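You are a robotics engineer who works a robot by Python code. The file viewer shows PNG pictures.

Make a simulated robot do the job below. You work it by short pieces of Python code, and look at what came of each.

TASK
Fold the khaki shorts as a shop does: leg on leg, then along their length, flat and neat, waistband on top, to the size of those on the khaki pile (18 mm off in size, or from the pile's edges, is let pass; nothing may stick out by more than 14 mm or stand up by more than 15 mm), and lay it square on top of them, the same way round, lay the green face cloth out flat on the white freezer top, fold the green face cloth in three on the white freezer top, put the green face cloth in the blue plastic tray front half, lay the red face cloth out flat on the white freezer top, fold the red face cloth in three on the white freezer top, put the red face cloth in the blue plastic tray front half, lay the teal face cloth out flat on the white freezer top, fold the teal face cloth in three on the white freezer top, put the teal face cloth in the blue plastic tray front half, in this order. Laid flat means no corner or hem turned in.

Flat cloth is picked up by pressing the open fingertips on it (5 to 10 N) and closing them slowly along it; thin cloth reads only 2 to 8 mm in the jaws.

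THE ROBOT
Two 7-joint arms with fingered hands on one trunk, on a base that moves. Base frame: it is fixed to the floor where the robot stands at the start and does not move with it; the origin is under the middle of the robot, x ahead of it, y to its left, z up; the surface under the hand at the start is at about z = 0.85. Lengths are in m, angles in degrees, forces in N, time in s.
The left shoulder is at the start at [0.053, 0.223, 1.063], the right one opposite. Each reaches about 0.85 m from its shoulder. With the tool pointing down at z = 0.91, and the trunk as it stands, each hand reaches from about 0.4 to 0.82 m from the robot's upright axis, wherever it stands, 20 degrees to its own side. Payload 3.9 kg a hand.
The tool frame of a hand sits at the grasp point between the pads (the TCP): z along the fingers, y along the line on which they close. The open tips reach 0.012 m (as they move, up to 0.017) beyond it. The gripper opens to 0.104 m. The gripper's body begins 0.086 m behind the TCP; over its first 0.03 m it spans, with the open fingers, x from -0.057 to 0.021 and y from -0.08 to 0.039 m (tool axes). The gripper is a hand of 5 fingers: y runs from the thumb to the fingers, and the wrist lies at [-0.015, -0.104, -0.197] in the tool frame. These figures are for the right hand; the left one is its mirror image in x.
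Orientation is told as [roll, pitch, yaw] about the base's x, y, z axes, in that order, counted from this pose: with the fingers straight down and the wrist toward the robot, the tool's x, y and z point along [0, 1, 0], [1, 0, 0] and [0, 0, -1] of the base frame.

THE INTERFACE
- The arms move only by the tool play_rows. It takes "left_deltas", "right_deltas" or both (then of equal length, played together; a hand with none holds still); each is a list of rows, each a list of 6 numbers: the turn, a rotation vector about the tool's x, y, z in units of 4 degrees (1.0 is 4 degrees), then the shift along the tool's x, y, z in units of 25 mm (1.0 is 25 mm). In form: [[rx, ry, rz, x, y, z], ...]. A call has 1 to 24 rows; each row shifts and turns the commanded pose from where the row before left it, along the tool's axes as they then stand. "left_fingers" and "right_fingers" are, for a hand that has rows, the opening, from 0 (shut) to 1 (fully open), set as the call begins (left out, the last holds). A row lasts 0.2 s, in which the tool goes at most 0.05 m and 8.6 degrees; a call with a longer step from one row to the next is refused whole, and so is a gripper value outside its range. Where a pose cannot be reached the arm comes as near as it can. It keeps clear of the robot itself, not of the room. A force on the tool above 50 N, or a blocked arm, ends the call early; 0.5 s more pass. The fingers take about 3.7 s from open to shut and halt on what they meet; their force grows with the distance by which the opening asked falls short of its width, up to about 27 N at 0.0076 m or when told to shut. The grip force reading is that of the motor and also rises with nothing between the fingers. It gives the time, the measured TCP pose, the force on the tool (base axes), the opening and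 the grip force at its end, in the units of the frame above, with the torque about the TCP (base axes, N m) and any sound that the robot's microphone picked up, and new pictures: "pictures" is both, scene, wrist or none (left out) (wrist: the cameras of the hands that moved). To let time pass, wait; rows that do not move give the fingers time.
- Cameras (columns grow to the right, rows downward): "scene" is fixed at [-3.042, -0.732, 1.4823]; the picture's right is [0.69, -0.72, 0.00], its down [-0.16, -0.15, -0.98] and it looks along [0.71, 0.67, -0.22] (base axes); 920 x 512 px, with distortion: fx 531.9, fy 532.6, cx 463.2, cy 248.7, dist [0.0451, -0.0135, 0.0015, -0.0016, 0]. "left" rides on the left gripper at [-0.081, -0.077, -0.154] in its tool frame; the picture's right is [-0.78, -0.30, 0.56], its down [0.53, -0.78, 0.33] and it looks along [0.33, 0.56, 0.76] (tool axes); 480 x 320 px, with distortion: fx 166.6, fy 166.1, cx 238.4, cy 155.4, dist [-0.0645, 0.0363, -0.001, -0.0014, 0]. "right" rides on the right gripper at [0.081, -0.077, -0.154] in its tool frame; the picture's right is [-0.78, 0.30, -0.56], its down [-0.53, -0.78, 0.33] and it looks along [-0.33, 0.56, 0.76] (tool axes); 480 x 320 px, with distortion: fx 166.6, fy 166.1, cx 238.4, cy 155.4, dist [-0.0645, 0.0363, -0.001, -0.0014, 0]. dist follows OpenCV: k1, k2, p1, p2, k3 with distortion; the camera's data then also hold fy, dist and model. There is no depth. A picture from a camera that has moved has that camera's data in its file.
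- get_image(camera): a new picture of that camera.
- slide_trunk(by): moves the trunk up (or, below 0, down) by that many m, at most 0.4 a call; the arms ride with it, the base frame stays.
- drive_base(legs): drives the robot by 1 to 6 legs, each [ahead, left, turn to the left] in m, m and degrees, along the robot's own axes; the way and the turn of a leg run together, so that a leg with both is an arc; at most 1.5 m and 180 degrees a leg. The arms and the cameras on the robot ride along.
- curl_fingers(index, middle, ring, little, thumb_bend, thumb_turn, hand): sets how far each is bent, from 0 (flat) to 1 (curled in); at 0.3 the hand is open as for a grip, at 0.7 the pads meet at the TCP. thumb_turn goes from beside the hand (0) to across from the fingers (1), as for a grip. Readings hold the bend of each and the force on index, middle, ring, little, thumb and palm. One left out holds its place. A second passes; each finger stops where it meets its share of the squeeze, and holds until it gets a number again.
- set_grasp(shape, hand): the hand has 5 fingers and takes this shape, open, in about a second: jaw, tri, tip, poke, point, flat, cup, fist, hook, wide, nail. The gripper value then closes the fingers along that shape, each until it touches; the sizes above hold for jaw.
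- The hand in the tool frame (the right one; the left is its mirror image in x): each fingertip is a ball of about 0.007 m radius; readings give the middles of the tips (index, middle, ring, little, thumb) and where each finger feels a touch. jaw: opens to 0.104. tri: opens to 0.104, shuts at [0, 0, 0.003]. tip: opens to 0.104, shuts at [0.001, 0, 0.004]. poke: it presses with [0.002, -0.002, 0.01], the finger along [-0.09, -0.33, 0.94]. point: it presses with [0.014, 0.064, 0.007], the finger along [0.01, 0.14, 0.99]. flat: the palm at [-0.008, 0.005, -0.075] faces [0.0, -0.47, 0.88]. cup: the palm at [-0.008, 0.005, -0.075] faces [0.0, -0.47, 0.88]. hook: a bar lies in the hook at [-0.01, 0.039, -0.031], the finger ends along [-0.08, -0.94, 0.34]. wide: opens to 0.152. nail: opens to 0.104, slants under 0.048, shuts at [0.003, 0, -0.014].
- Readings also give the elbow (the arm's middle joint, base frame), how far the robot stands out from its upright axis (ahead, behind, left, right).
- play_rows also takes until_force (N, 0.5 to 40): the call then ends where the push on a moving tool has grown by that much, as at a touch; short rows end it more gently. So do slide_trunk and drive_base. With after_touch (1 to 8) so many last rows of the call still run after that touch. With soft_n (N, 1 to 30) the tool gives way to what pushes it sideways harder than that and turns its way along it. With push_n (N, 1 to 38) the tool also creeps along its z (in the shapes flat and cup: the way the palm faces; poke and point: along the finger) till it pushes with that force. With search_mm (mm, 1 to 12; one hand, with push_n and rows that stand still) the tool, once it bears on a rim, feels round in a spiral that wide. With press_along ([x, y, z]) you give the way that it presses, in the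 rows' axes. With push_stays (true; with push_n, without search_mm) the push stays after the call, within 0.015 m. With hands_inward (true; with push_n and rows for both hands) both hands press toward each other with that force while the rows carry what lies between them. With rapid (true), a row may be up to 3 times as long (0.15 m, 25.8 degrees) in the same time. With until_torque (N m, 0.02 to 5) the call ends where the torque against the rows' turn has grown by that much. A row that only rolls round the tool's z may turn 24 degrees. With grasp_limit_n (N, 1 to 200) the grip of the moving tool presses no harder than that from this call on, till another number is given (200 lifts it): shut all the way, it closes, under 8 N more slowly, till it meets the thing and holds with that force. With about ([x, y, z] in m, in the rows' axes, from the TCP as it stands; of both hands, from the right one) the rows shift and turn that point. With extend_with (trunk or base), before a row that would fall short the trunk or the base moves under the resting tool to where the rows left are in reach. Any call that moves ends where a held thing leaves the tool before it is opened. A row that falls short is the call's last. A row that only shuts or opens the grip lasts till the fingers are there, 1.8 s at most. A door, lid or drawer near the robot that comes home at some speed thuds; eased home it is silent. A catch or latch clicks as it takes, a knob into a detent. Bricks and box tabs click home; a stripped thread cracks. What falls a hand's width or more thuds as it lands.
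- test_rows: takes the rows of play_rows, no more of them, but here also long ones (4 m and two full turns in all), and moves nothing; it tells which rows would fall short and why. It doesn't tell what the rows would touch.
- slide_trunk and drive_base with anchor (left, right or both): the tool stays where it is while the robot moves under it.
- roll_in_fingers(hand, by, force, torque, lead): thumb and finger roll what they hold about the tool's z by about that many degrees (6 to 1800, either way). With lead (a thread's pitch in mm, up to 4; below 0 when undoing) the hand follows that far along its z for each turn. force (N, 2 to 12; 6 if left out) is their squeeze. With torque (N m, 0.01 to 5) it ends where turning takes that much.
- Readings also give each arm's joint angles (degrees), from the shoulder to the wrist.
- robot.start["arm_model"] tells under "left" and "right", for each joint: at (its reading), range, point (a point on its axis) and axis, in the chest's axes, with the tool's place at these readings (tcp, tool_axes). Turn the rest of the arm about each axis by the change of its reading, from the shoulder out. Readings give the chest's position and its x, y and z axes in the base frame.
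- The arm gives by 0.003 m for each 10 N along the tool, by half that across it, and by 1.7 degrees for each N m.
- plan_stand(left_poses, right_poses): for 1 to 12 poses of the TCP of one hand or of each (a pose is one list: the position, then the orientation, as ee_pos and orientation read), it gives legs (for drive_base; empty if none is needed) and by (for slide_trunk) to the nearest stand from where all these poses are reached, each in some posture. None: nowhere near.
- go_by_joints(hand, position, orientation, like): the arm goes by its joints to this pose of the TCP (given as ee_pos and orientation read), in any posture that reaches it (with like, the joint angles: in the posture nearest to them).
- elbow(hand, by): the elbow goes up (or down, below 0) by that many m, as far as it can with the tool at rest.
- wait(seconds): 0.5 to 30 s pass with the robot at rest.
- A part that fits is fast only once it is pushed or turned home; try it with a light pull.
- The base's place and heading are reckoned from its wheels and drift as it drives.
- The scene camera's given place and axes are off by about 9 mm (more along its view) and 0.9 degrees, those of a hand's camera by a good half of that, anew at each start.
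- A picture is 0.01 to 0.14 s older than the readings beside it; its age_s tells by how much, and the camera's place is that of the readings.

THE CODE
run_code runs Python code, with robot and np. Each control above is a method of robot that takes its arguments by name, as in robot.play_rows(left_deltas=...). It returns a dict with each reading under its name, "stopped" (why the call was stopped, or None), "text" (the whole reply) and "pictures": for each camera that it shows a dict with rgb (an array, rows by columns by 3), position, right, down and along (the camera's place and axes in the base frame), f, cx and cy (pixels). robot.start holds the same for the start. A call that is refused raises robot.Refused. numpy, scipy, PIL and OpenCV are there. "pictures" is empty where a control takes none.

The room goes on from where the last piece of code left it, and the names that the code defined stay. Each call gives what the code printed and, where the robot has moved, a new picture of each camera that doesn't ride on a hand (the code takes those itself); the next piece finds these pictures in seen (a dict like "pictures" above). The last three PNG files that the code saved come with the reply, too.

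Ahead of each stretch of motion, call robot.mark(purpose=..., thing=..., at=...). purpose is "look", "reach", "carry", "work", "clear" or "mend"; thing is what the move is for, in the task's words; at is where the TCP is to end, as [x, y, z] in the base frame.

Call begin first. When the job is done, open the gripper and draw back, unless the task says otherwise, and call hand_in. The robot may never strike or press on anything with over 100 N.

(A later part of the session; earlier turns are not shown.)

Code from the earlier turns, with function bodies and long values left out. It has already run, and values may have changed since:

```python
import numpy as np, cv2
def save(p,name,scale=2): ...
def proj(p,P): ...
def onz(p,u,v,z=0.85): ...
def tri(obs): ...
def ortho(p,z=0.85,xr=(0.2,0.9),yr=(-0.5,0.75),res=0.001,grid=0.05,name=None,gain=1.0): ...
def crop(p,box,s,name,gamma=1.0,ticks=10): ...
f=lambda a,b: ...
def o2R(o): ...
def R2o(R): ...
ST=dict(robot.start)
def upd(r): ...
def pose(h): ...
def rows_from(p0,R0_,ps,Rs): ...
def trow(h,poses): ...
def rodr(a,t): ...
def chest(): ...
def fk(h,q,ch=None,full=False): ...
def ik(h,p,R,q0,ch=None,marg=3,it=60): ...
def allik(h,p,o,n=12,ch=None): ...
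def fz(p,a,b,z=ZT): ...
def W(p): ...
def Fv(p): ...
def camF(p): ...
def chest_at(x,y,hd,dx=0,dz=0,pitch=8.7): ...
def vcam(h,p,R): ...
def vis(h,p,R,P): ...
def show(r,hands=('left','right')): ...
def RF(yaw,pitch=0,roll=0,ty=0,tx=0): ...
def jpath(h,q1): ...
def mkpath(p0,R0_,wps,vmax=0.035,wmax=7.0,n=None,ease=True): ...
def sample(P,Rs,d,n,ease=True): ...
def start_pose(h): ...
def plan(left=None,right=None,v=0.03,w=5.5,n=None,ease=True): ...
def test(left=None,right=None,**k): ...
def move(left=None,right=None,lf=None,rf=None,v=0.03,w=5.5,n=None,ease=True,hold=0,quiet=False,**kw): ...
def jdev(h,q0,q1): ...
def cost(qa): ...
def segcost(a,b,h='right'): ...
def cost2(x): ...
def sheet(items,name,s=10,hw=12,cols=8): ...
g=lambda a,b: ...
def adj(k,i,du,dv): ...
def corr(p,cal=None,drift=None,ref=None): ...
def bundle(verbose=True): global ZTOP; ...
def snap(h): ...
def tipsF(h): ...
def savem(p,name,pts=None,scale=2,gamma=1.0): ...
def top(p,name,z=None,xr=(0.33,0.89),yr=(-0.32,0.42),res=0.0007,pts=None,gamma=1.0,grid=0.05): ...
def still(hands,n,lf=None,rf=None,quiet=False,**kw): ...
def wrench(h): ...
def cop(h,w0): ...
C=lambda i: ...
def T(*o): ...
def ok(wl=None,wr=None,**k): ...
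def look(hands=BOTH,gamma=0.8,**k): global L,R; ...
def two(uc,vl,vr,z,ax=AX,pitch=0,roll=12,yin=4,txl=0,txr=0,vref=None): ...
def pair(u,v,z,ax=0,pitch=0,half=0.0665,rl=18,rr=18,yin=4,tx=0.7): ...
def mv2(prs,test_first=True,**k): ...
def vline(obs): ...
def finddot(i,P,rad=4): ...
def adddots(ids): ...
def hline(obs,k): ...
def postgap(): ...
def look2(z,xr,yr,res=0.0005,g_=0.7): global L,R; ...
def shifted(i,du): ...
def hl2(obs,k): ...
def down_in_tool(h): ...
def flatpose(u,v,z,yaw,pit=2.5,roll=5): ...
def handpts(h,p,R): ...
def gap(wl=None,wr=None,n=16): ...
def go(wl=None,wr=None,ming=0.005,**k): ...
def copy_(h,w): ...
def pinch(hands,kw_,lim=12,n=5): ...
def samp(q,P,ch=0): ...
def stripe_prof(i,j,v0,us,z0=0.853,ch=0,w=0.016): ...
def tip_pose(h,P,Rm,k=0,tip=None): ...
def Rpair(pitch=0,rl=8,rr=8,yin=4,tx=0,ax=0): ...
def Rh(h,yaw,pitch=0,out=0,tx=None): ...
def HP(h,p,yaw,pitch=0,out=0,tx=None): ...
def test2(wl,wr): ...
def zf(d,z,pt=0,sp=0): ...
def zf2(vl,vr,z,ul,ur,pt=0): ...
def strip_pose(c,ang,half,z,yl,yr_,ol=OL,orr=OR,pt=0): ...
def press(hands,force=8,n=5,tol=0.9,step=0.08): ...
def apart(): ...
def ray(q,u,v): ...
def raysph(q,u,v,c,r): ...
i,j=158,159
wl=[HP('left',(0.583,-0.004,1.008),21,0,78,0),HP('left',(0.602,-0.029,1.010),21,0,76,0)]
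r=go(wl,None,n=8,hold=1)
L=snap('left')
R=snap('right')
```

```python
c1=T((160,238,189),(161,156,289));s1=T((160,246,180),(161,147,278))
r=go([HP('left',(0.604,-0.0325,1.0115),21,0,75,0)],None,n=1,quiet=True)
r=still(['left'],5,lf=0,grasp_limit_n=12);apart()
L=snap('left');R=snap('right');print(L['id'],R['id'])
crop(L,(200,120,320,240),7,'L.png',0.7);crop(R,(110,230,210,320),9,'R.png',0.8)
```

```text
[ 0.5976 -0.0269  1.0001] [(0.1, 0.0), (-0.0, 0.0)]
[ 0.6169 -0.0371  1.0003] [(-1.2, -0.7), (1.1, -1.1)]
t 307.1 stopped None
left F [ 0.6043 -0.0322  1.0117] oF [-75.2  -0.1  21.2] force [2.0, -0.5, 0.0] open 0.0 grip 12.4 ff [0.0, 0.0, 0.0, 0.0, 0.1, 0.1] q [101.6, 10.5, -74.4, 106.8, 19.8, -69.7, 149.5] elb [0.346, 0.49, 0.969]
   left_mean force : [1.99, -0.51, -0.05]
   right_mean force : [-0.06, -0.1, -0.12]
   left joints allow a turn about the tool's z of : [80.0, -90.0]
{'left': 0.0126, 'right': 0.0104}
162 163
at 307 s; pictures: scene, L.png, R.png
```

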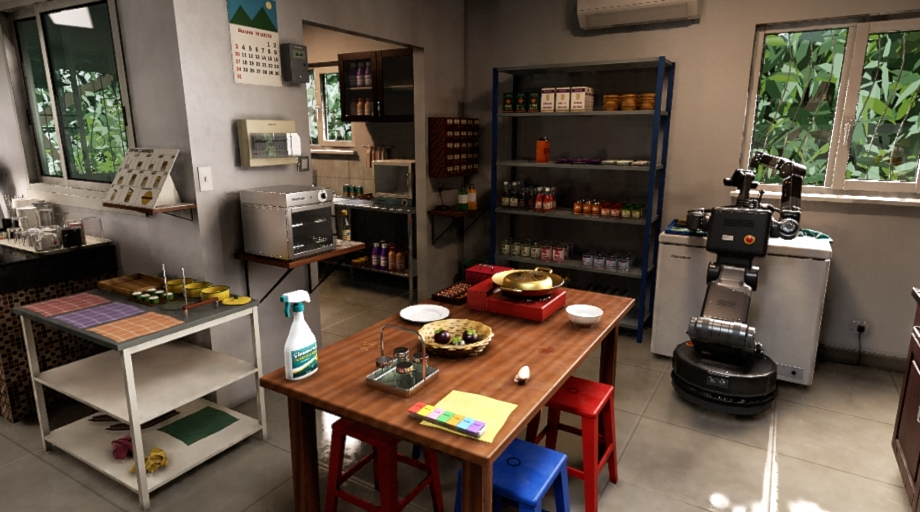

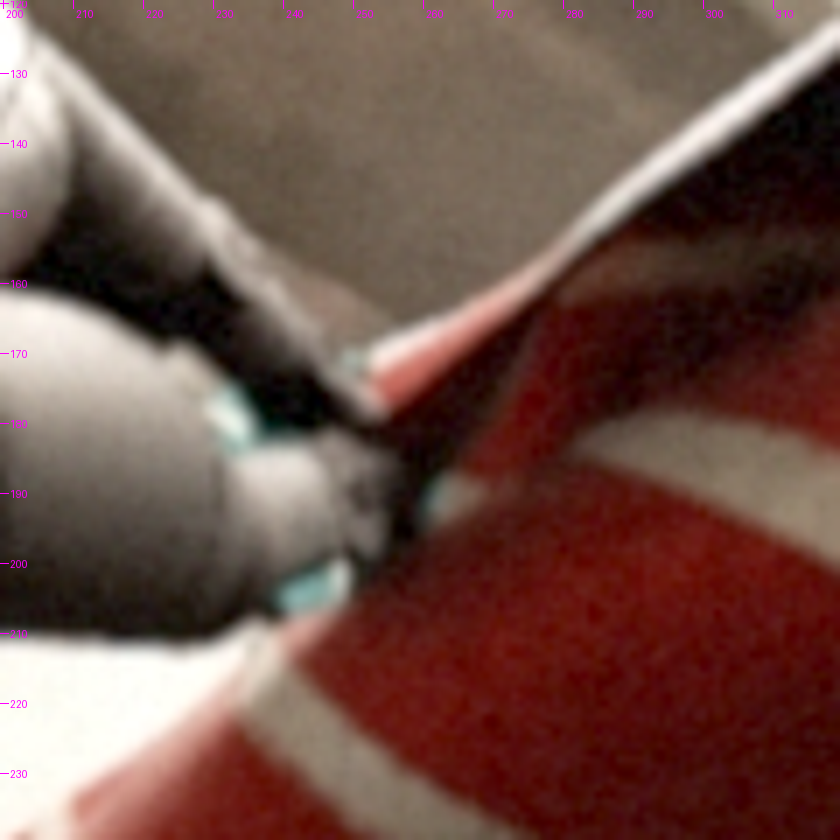

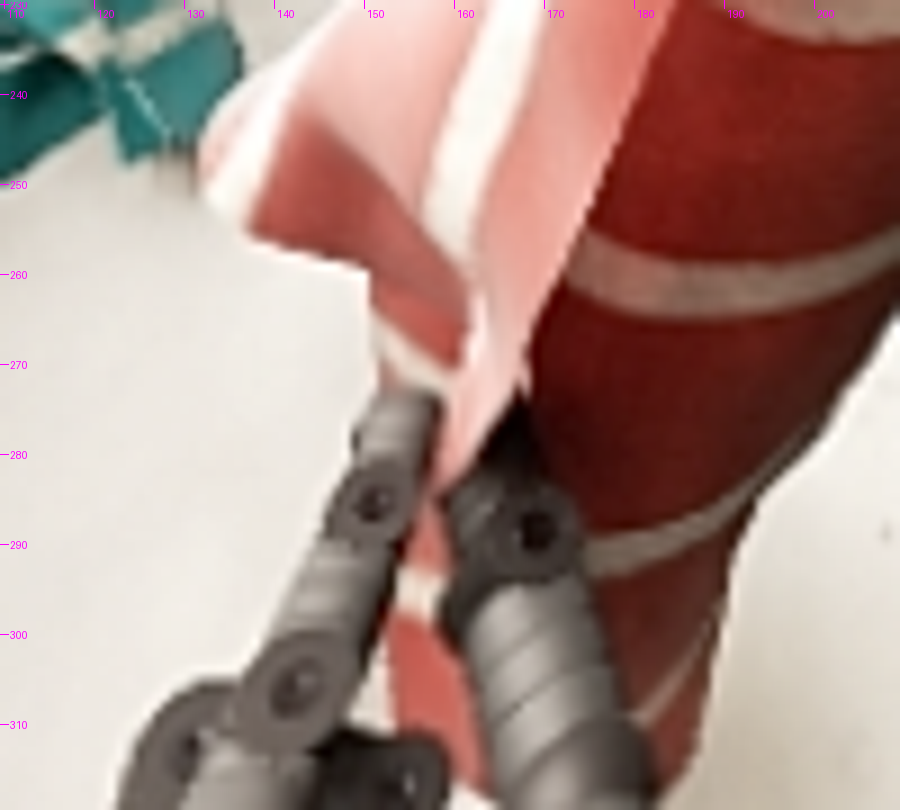

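```python
p3=pair(0.48,0.105,1.165,pitch=20,half=0.103,rl=12,rr=12,yin=3,tx=0)
wl=[HP('left',(0.590,0.055,1.055),12,3,55,0),HP('left',(0.545,0.150,1.125),3,12,28,0),p3[0]]
wr=[HP('right',(0.572,-0.058,1.21),-62,27,12),HP('right',(0.54,-0.03,1.20),-25,24,14),p3[1]]
test2(wl,wr)
robot.mark(purpose='carry',thing='red face cloth',at=[float(x) for x in p3[1][0]])
r=go(wl,wr,n=19,hold=3);apart()
look(xr=(0.33,0.9),yr=(-0.2,0.62),res=0.0013)
```

```text
gap 0.017 ok True
t 312.9 stopped None
left F [0.4814 0.2083 1.1658] oF [-10.8 -19.7  -3.6] force [0.8, -0.2, 0.1] open 0.0 grip 11.7 ff [0.0, 0.0, 0.1, 0.0, 0.0, 0.0] q [144.0, 35.1, -65.9, 109.9, 84.3, -96.4, 75.5] elb [0.206, 0.594, 1.166]
right F [0.48   0.0024 1.1656] oF [ 11.3 -19.9   3.3] force [0.2, 0.4, 0.0] open 0.0 grip 12.0 ff [0.1, 0.0, 0.0, 0.0, 0.0, 0.0] q [152.3, 48.9, -76.0, 112.8, -88.3, 88.0, -111.7] elb [0.333, -0.252, 1.157]
   left_mean force : [0.7, -0.14, 0.16]
   right_mean force : [-0.06, 0.21, 0.0]
   left joints allow a turn about the tool's z of : [160.0, -80.0]
   right joints allow a turn about the tool's z of : [80.0, -50.0]
{'left': 0.0144, 'right': 0.0101}
pics [164, 165]
at 314 s; pictures: scene, L.png, R.png, T.png
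```

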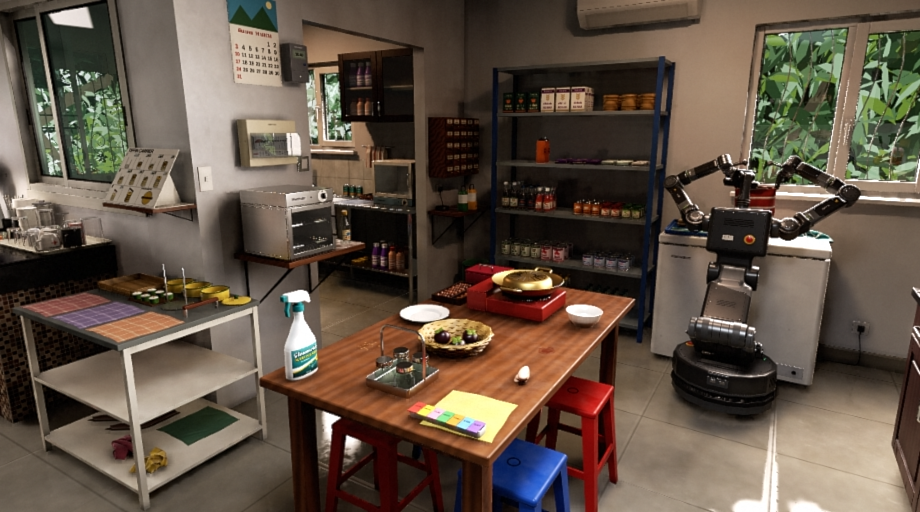

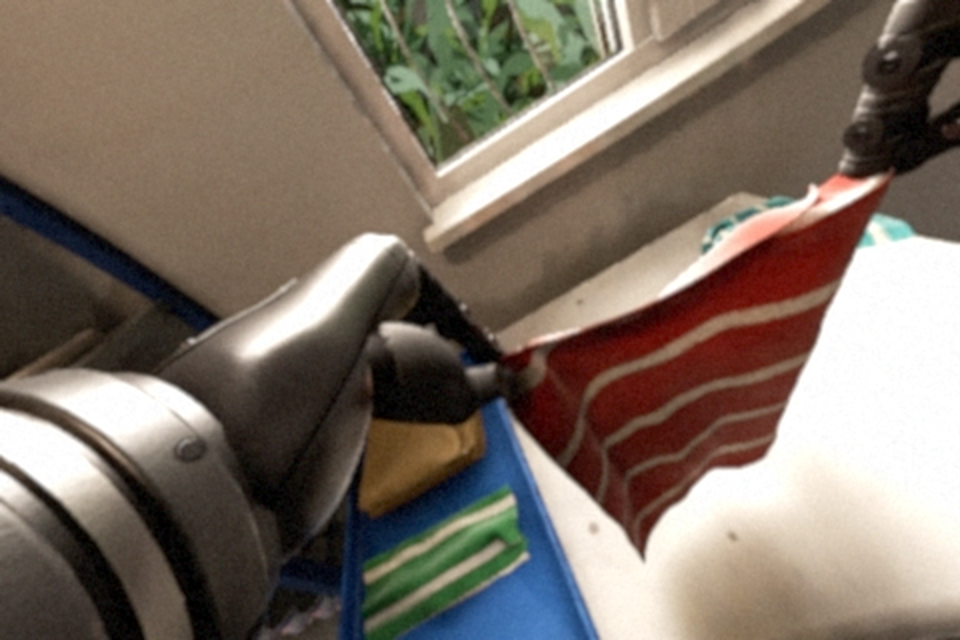

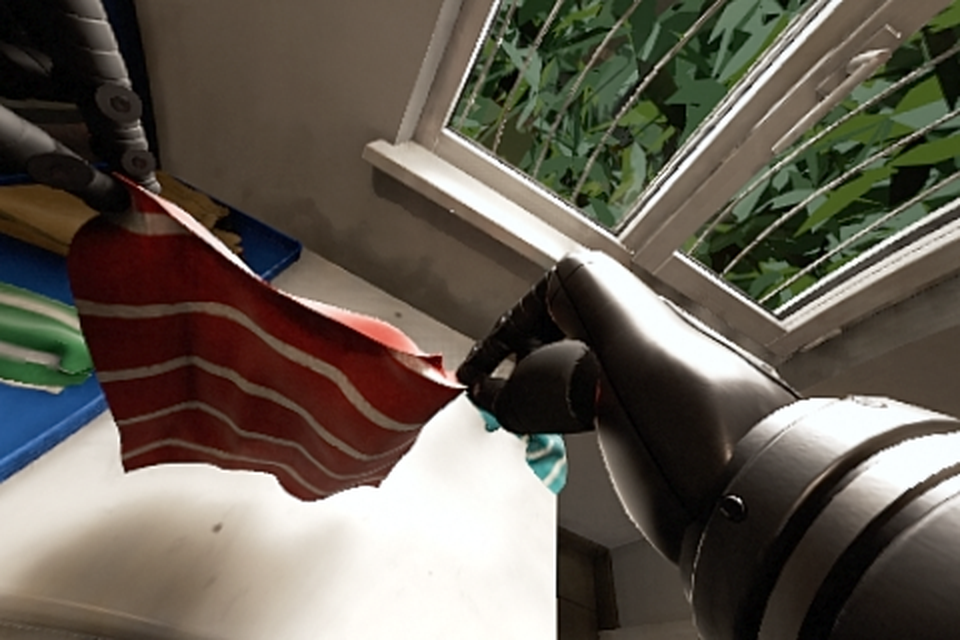

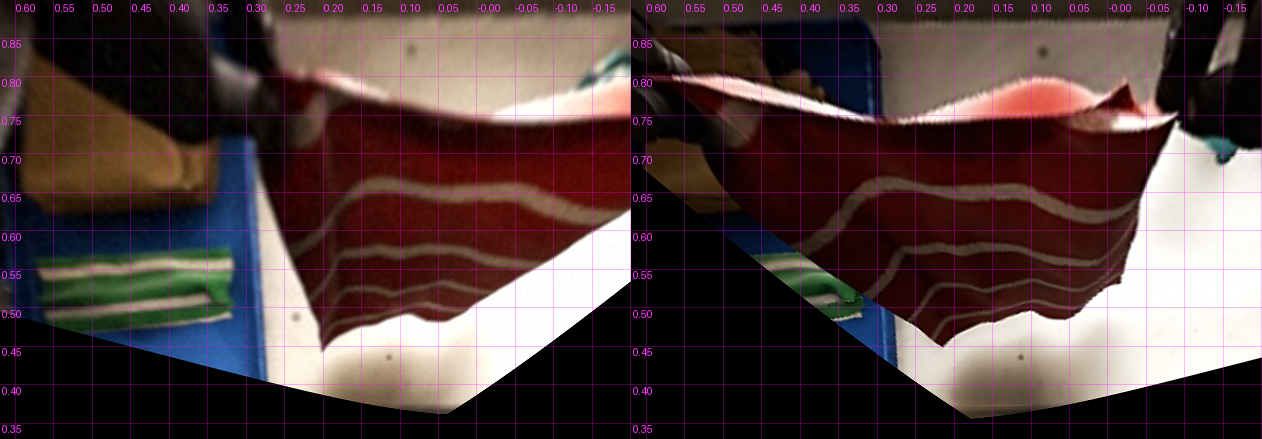

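```python
crop(L,(320,70,460,170),8,'L.png',0.8);crop(R,(120,135,250,215),9,'R.png',0.8)
i,j=164,165
T((i,*g(643,562)),(j,*g(124,472)));T((i,*g(772,447)),(j,*g(379,486)));T((i,*g(816,187)),(j,*g(441,355)))
print(ST['right_fingertips'])
```

```text
[0.4372 0.1996 0.8946] [(-0.8, -1.7), (-1.9, 1.6)]
[ 0.5363 -0.0128  0.7812] [(-3.7, -11.7), (-8.3, 7.4)]
[0.4839 0.0218 1.1637] [(-0.9, -1.0), (-0.5, 1.0)]
[[0.0017, 0.0007, 0.0029], [-0.0072, -0.002, -0.0591], [-0.0252, -0.0034, -0.0666], [-0.0369, -0.0048, -0.0709], [-0.0076, -0.0031, 0.0023]]
at 314 s; pictures: L.png, R.png
```

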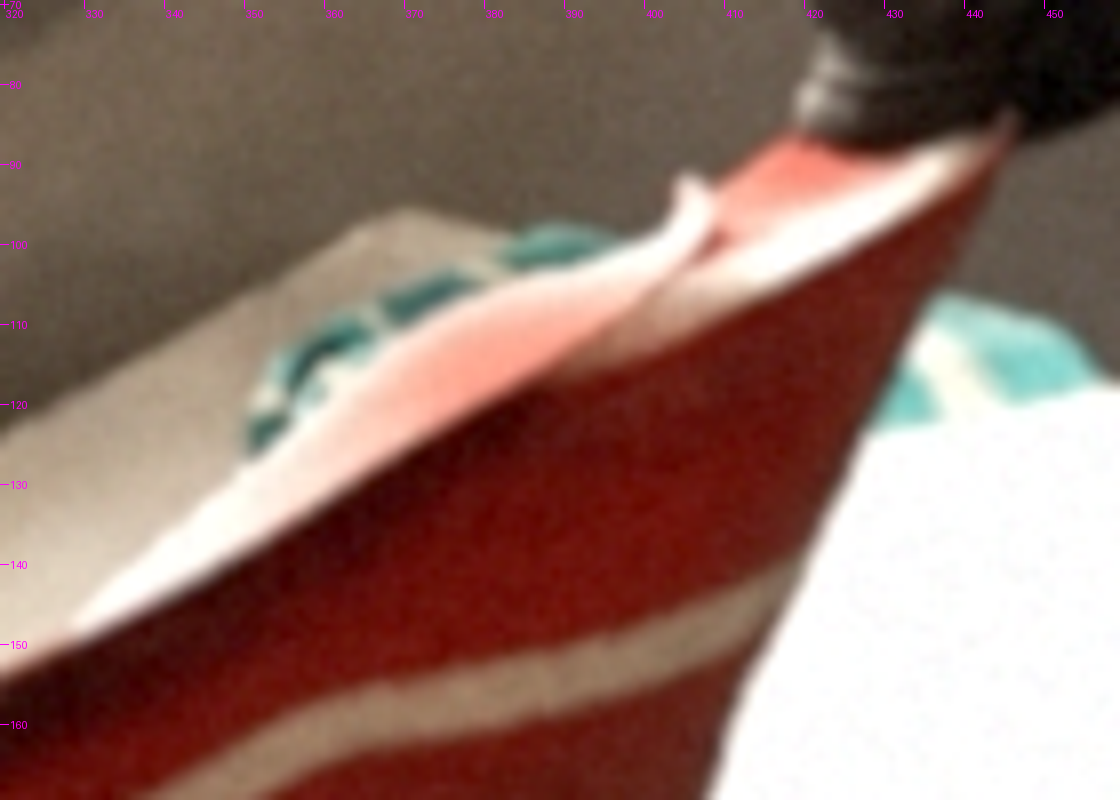

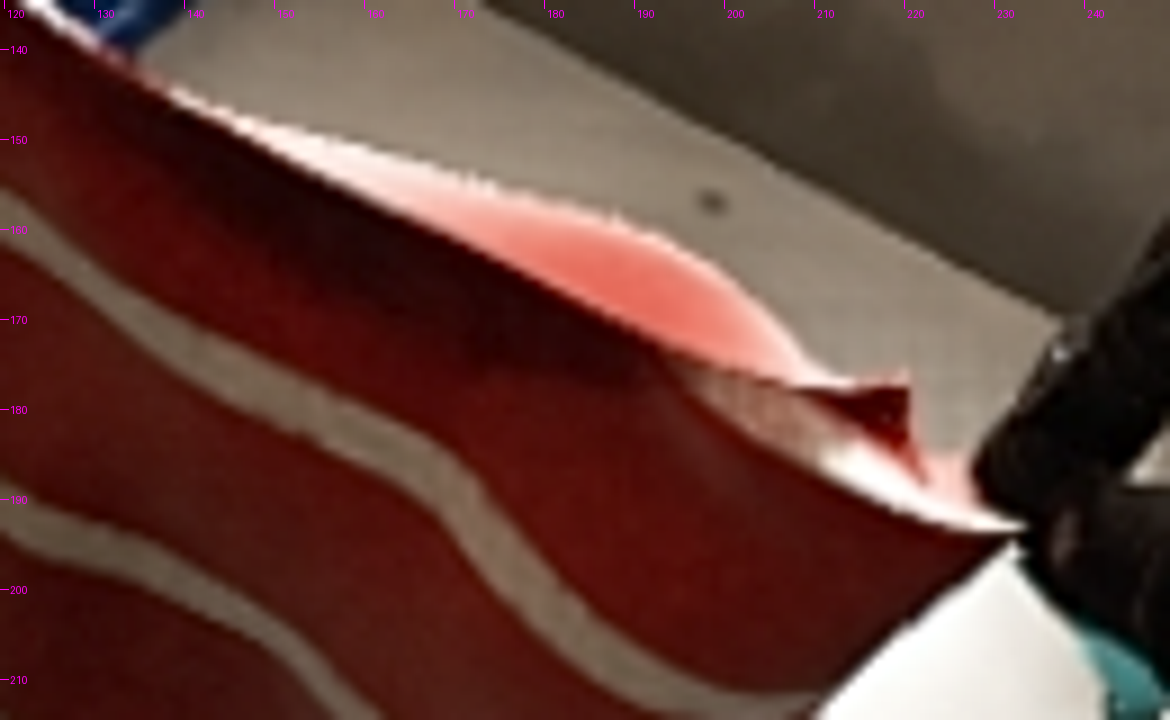

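```python
P=[pair(u,0.115,z,pitch=pt,half=hf,rl=10,rr=10,yin=3,tx=0) for u,z,pt,hf in((0.455,1.14,18,0.105),(0.458,1.112,17,0.106),(0.505,1.098,17,0.107),(0.58,1.025,18,0.108),(0.67,0.937,18,0.109),(0.725,0.893,17,0.109),(0.745,0.879,16,0.109))]
wl=[p[0] for p in P];wr=[p[1] for p in P]
robot.mark(purpose='work',thing='red face cloth',at=[float(x) for x in wr[-1][0]])
r=go(wl,wr,n=22);apart()
look(xr=(0.42,0.84),yr=(-0.07,0.32),res=0.0007,z=0.853)
```

```text
t 318.4 stopped None
left F [0.7454 0.2246 0.8792] oF [ -9.  -16.1  -3.1] force [0.9, -1.2, 0.2] open 0.0 grip 12.2 ff [0.1, 0.0, 0.0, 0.0, 0.0, 0.0] q [109.0, 31.5, -86.4, 87.4, 52.0, -58.8, 64.7] elb [0.286, 0.592, 1.006]
right F [0.7442 0.0051 0.8794] oF [  9.3 -15.8   3. ] force [0.0, 1.1, 0.4] open 0.0 grip 11.7 ff [0.0, 0.0, 0.0, 0.1, 0.0, 0.0] q [115.5, 38.4, -95.8, 89.5, -121.8, 51.6, -116.1] elb [0.4331, -0.182, 1.032]
   left joints allow a turn about the tool's z of : [100.0, -110.0]
   right joints allow a turn about the tool's z of : [120.0, -30.0]
{'left': 0.0144, 'right': 0.0104}
pics [166, 167]
at 318 s; pictures: scene, L.png, R.png, T.png
```

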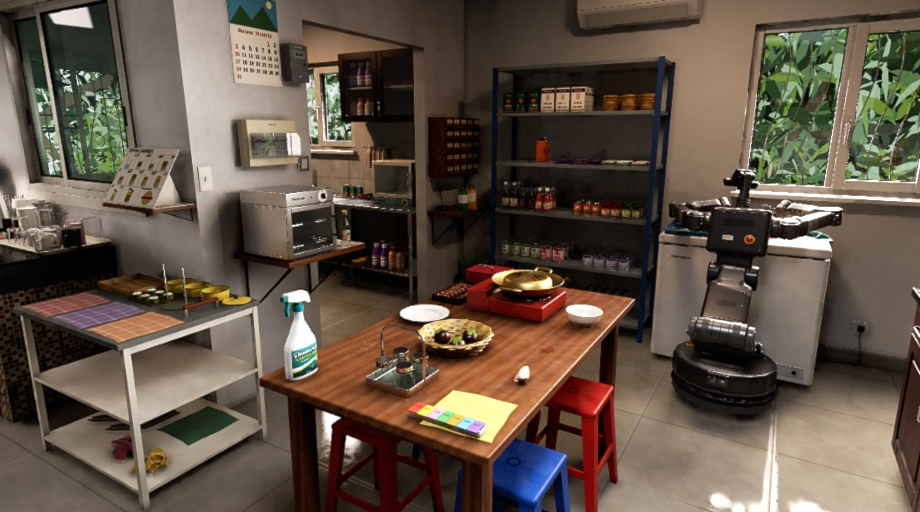

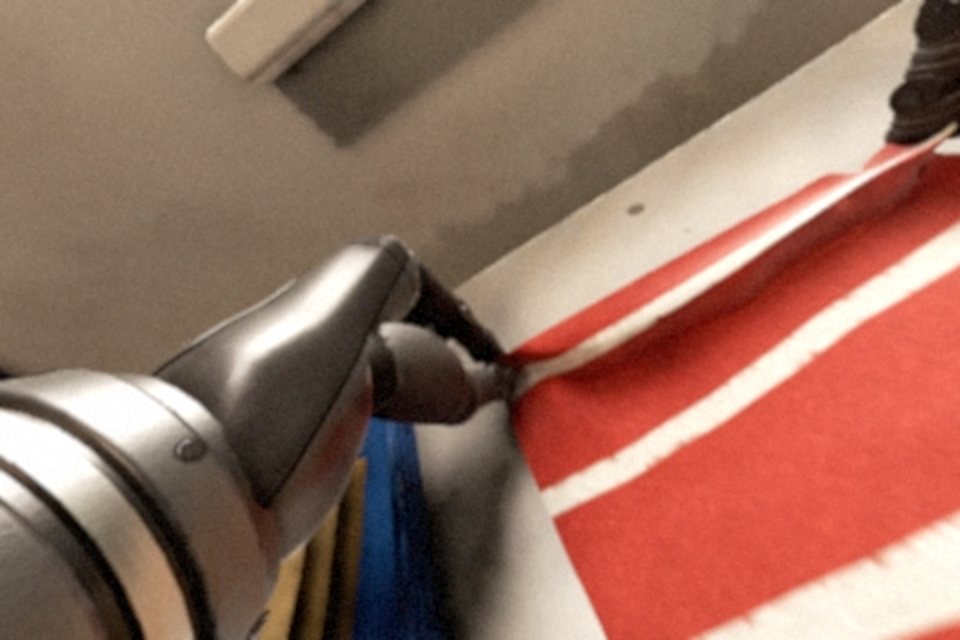

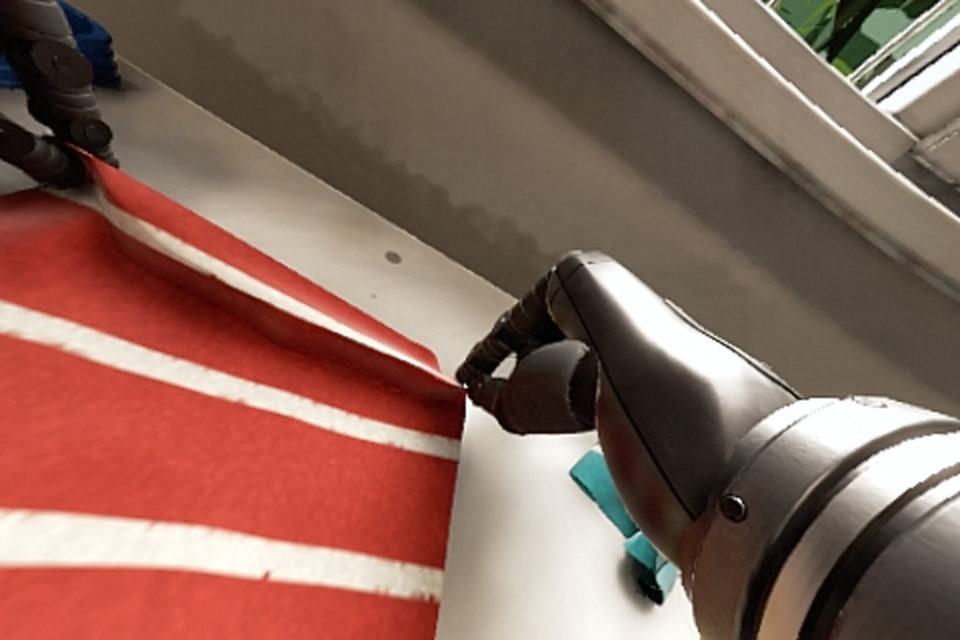

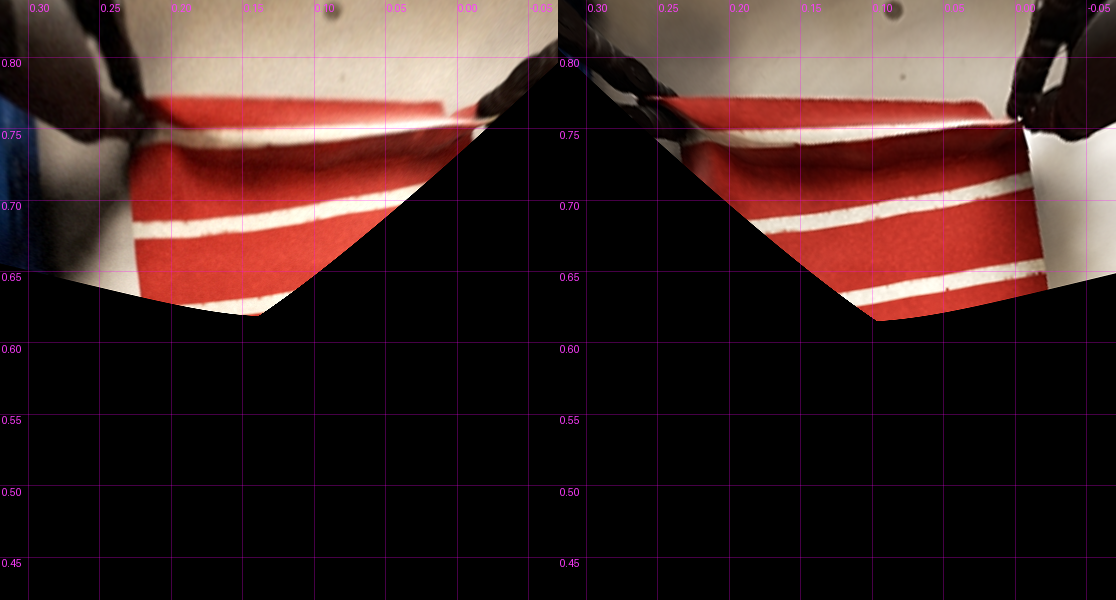

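```python
crop(L,(385,45,480,115),11,'L.png',0.7);crop(R,(185,155,255,225),12,'R.png',0.7)
i,j=166,167
T((i,*g(830,175)),(j,*g(428,351)));T((i,*g(868,166)),(j,*g(440,371)))
print(np.round(tipsF('right')[[0,4]],4))
```

```text
[0.7512 0.0315 0.8716] [(-0.4, -0.4), (-0.2, 0.4)]
[0.7464 0.0195 0.8683] [(0.4, 0.4), (0.2, -0.4)]
[[ 0.7442  0.0079  0.8771]
 [ 0.7425 -0.0021  0.8752]]
at 318 s; pictures: L.png, R.png
```

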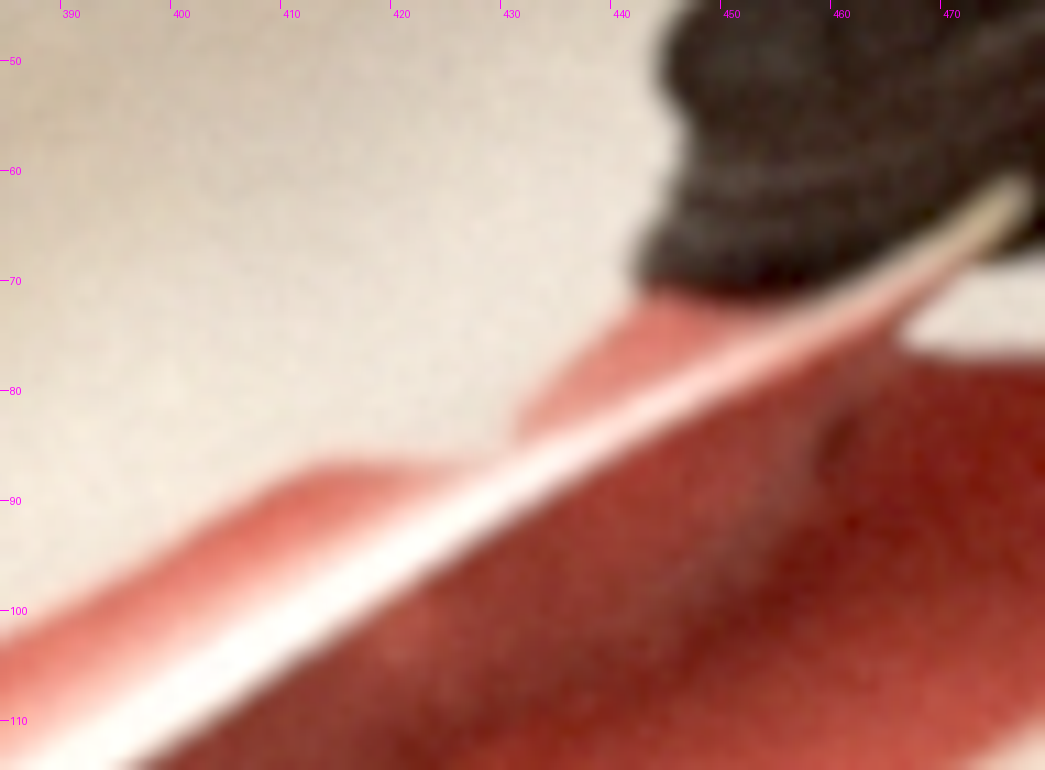

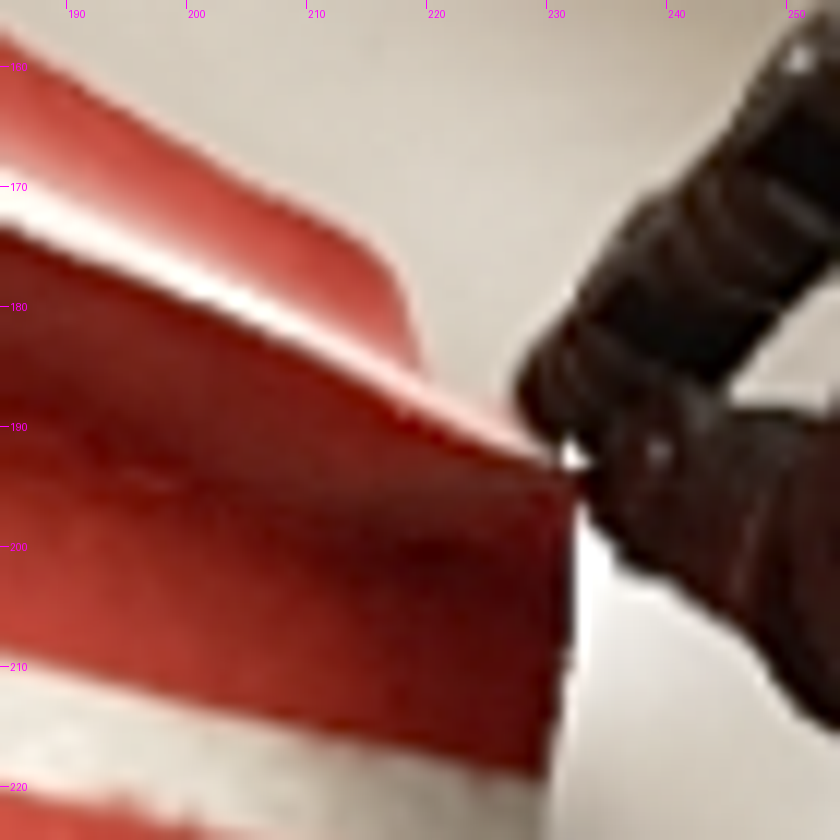

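```python
wl=[HP('left',(0.754,0.223,0.872),-3,27,10,0)];wr=[HP('right',(0.756,0.005,0.877),3,30,10,0)]
r=go(wl,wr,n=4,quiet=True)
robot.mark(purpose='clear',thing='red face cloth',at=[float(x) for x in W((0.68,0.0,0.95))])
r=go([HP('left',(0.760,0.223,0.873),-3,27,10,0)],[HP('right',(0.756,0.005,0.879),3,30,10,0)],lf=0.2,rf=0.2,n=2,hold=2,quiet=True)
wl=[HP('left',(0.768,0.223,0.878),-3,26,10,0),HP('left',(0.76,0.225,0.92),-3,18,10,0),HP('left',(0.68,0.225,0.95),-3,-5,10,0)]
wr=[HP('right',(0.756,0.003,0.892),3,28,10,0),HP('right',(0.75,0.0,0.925),3,18,10,0),HP('right',(0.68,0.0,0.95),3,-5,10,0)]
r=go(wl,wr,n=9)
look(xr=(0.42,0.84),yr=(-0.07,0.32),res=0.0007,z=0.852)
```

```text
t 323.8 stopped None
left F [0.6802 0.2254 0.951 ] oF [-9.9  4.7 -3. ] force [0.6, -0.1, 0.1] open 0.0218 grip 0.0 ff [0.0, 0.0, 0.0, 0.1, 0.0, 0.2] q [119.3, 28.3, -81.6, 79.9, 80.5, -79.3, 53.5] elb [0.288, 0.576, 1.062]
right F [ 0.6794 -0.0006  0.9507] oF [9.8 4.8 3. ] force [0.0, 0.1, -0.3] open 0.0208 grip 0.1 ff [0.1, 0.0, 0.0, 0.1, 0.0, 0.0] q [126.6, 35.7, -93.1, 82.0, -90.9, 72.7, -130.9] elb [0.424, -0.171, 1.086]
   left joints allow a turn about the tool's z of : [100.0, -90.0]
   right joints allow a turn about the tool's z of : [90.0, -30.0]
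pics [168, 169]
at 324 s; pictures: scene, L.png, R.png, T.png
```

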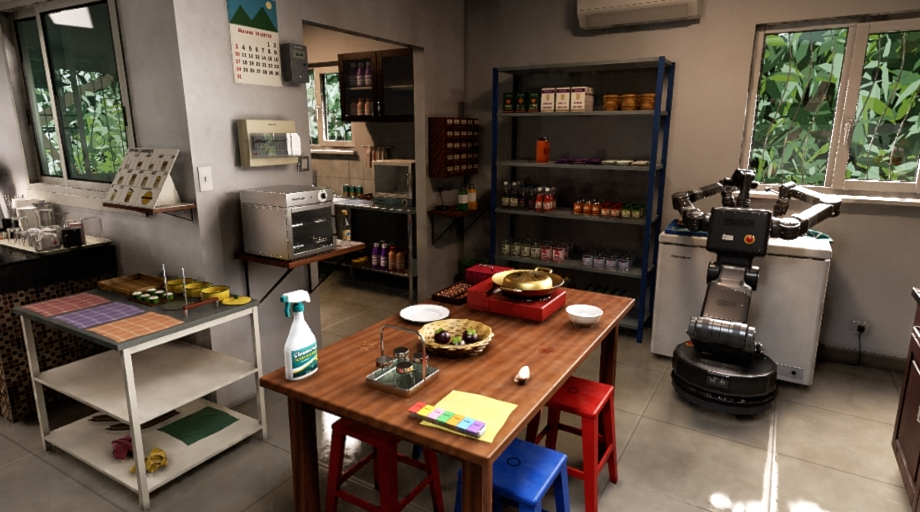

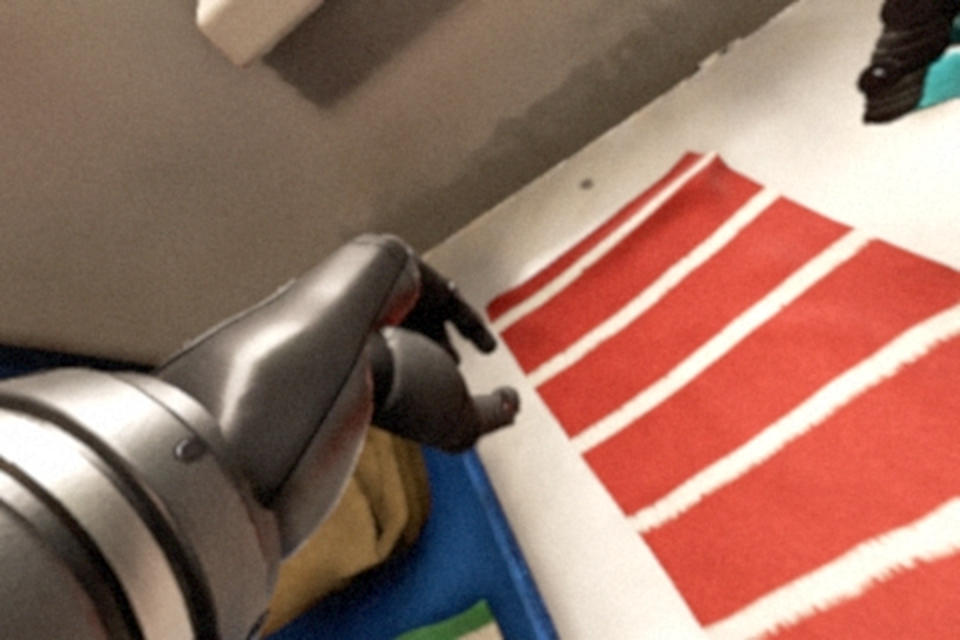

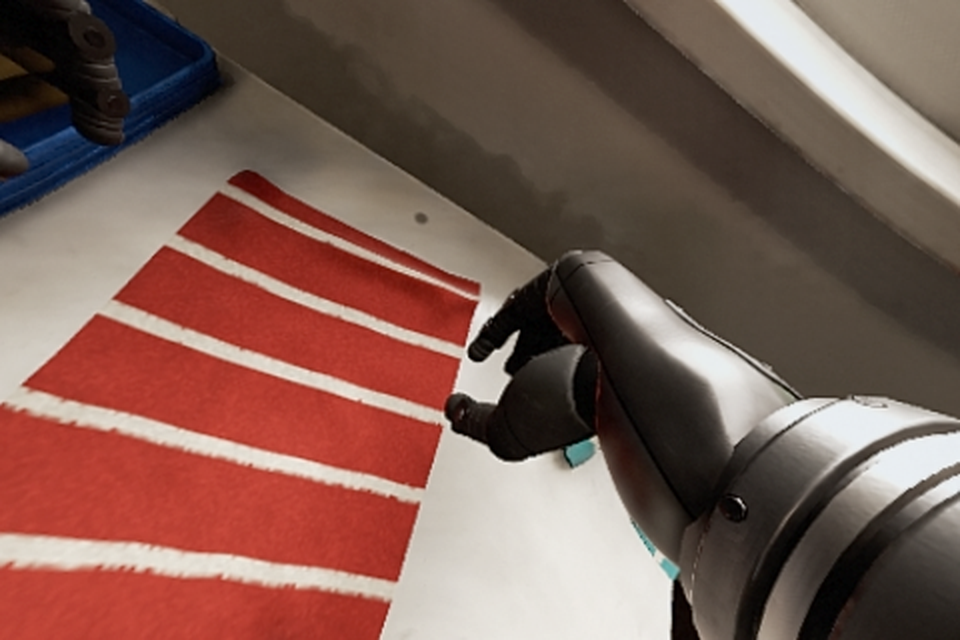

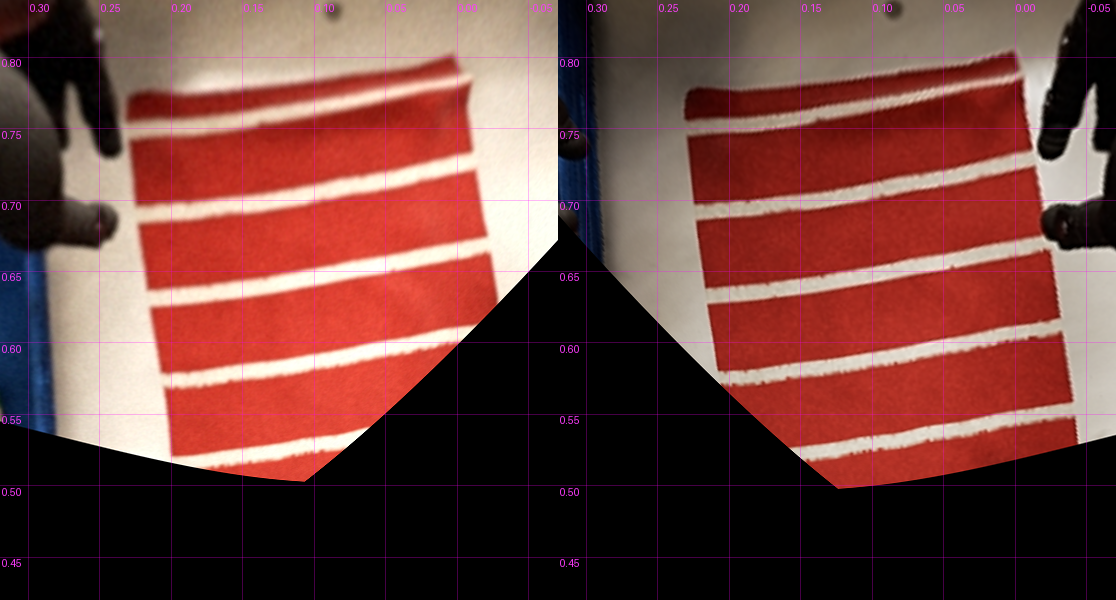

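```python
i,j=168,169
for nm,a,b in(('FR corner',(690,152),(479,283)),('s1 R',(716,155),(479,299)),('s2 R',(773,191),(464,353)),('FL corner',(486,306),(243,170)),('s1 L',(496,328),(222,186)),('s2 L',(532,381),(171,239)),('s3 L',(577,446),(106,307)),('s4 L',(634,524),(14,392))):
    print(nm,end=' ');T((i,*g(*a)),(j,*g(*b)))
crop(L,(325,60,405,120),10,'L.png',0.7);crop(R,(195,120,255,190),10,'R.png',0.6)
```

```text
FR corner [0.801  0.0027 0.8529] [(-0.6, -0.9), (-0.5, 0.8)]
s1 R [ 0.7795 -0.0029  0.8609] [(-0.7, -1.2), (-0.7, 1.1)]
s2 R [ 0.7307 -0.0151  0.8478] [(-0.6, -0.7), (-0.4, 0.7)]
FL corner [0.7723 0.2285 0.8544] [(-0.1, -0.2), (-0.1, 0.2)]
s1 L [0.7488 0.2296 0.853 ] [(-0.4, -0.6), (-0.4, 0.7)]
s2 L [0.6901 0.2221 0.8538] [(-0.4, -0.6), (-0.5, 0.7)]
s3 L [0.6317 0.2143 0.8531] [(-0.3, -0.6), (-0.7, 0.6)]
s4 L [0.5763 0.2047 0.8566] [(-0.7, -1.2), (-2.0, 1.2)]
at 324 s; pictures: L.png, R.png
```

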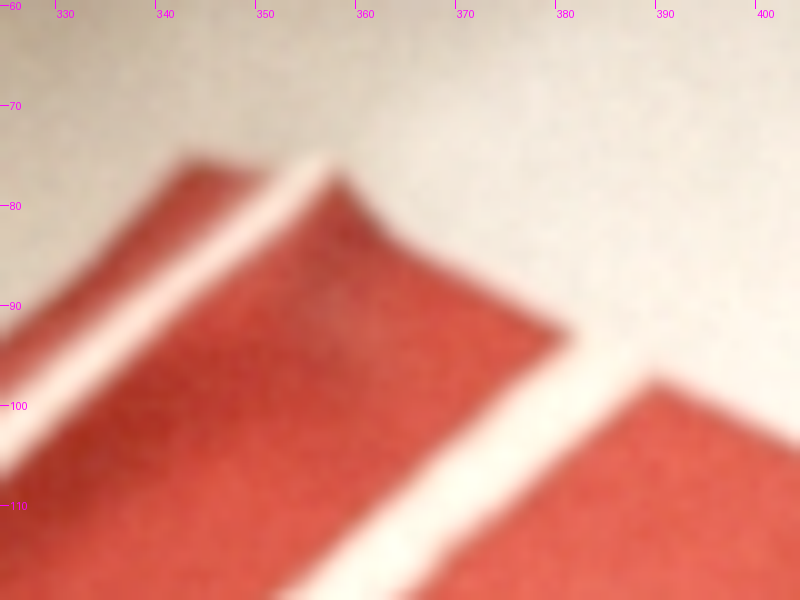

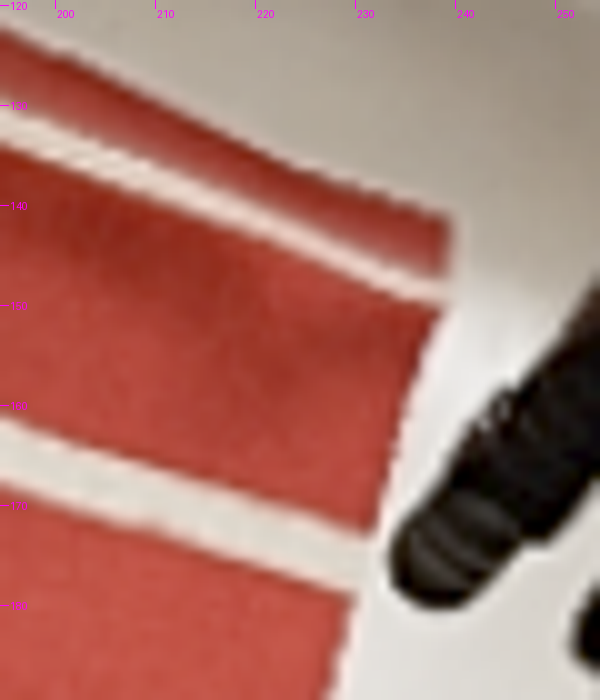

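```python
wl=[HP('left',(0.575,0.192,0.935),5,-8,10)];wr=[HP('right',(0.603,-0.018,0.935),11,-8,10)]
robot.mark(purpose='reach',thing='red face cloth',at=[float(x) for x in W((0.615,-0.018,0.865))])
r=go(wl,wr,lf=0.24,rf=0.24,n=6,hold=2)
look(xr=(0.42,0.84),yr=(-0.09,0.30),res=0.0007,z=0.852)
```

```text
t 325.7 stopped None
left F [0.5753 0.1917 0.9346] oF [-10.2   8.4   4.8] force [0.4, 0.1, 0.0] open 0.0246 grip 0.1 ff [0.0, 0.1, 0.0, 0.0, 0.0, 0.1] q [121.0, 30.8, -82.0, 102.6, 80.8, -87.9, 81.0] elb [0.276, 0.587, 1.07]
right F [ 0.6035 -0.018   0.9343] oF [10.1  8.5 11. ] force [0.1, 0.1, -0.2] open 0.024 grip 0.0 ff [0.0, 0.1, 0.0, 0.1, 0.0, 0.0] q [126.0, 45.9, -91.0, 97.5, -86.6, 74.8, -133.4] elb [0.401, -0.224, 1.073]
   left_mean force : [0.31, -0.01, 0.03]
   right_mean force : [-0.07, -0.15, -0.17]
   left joints allow a turn about the tool's z of : [150.0, -110.0]
   right joints allow a turn about the tool's z of : [120.0, -30.0]
pics [170, 171]
at 326 s; pictures: scene, L.png, R.png, T.png
```

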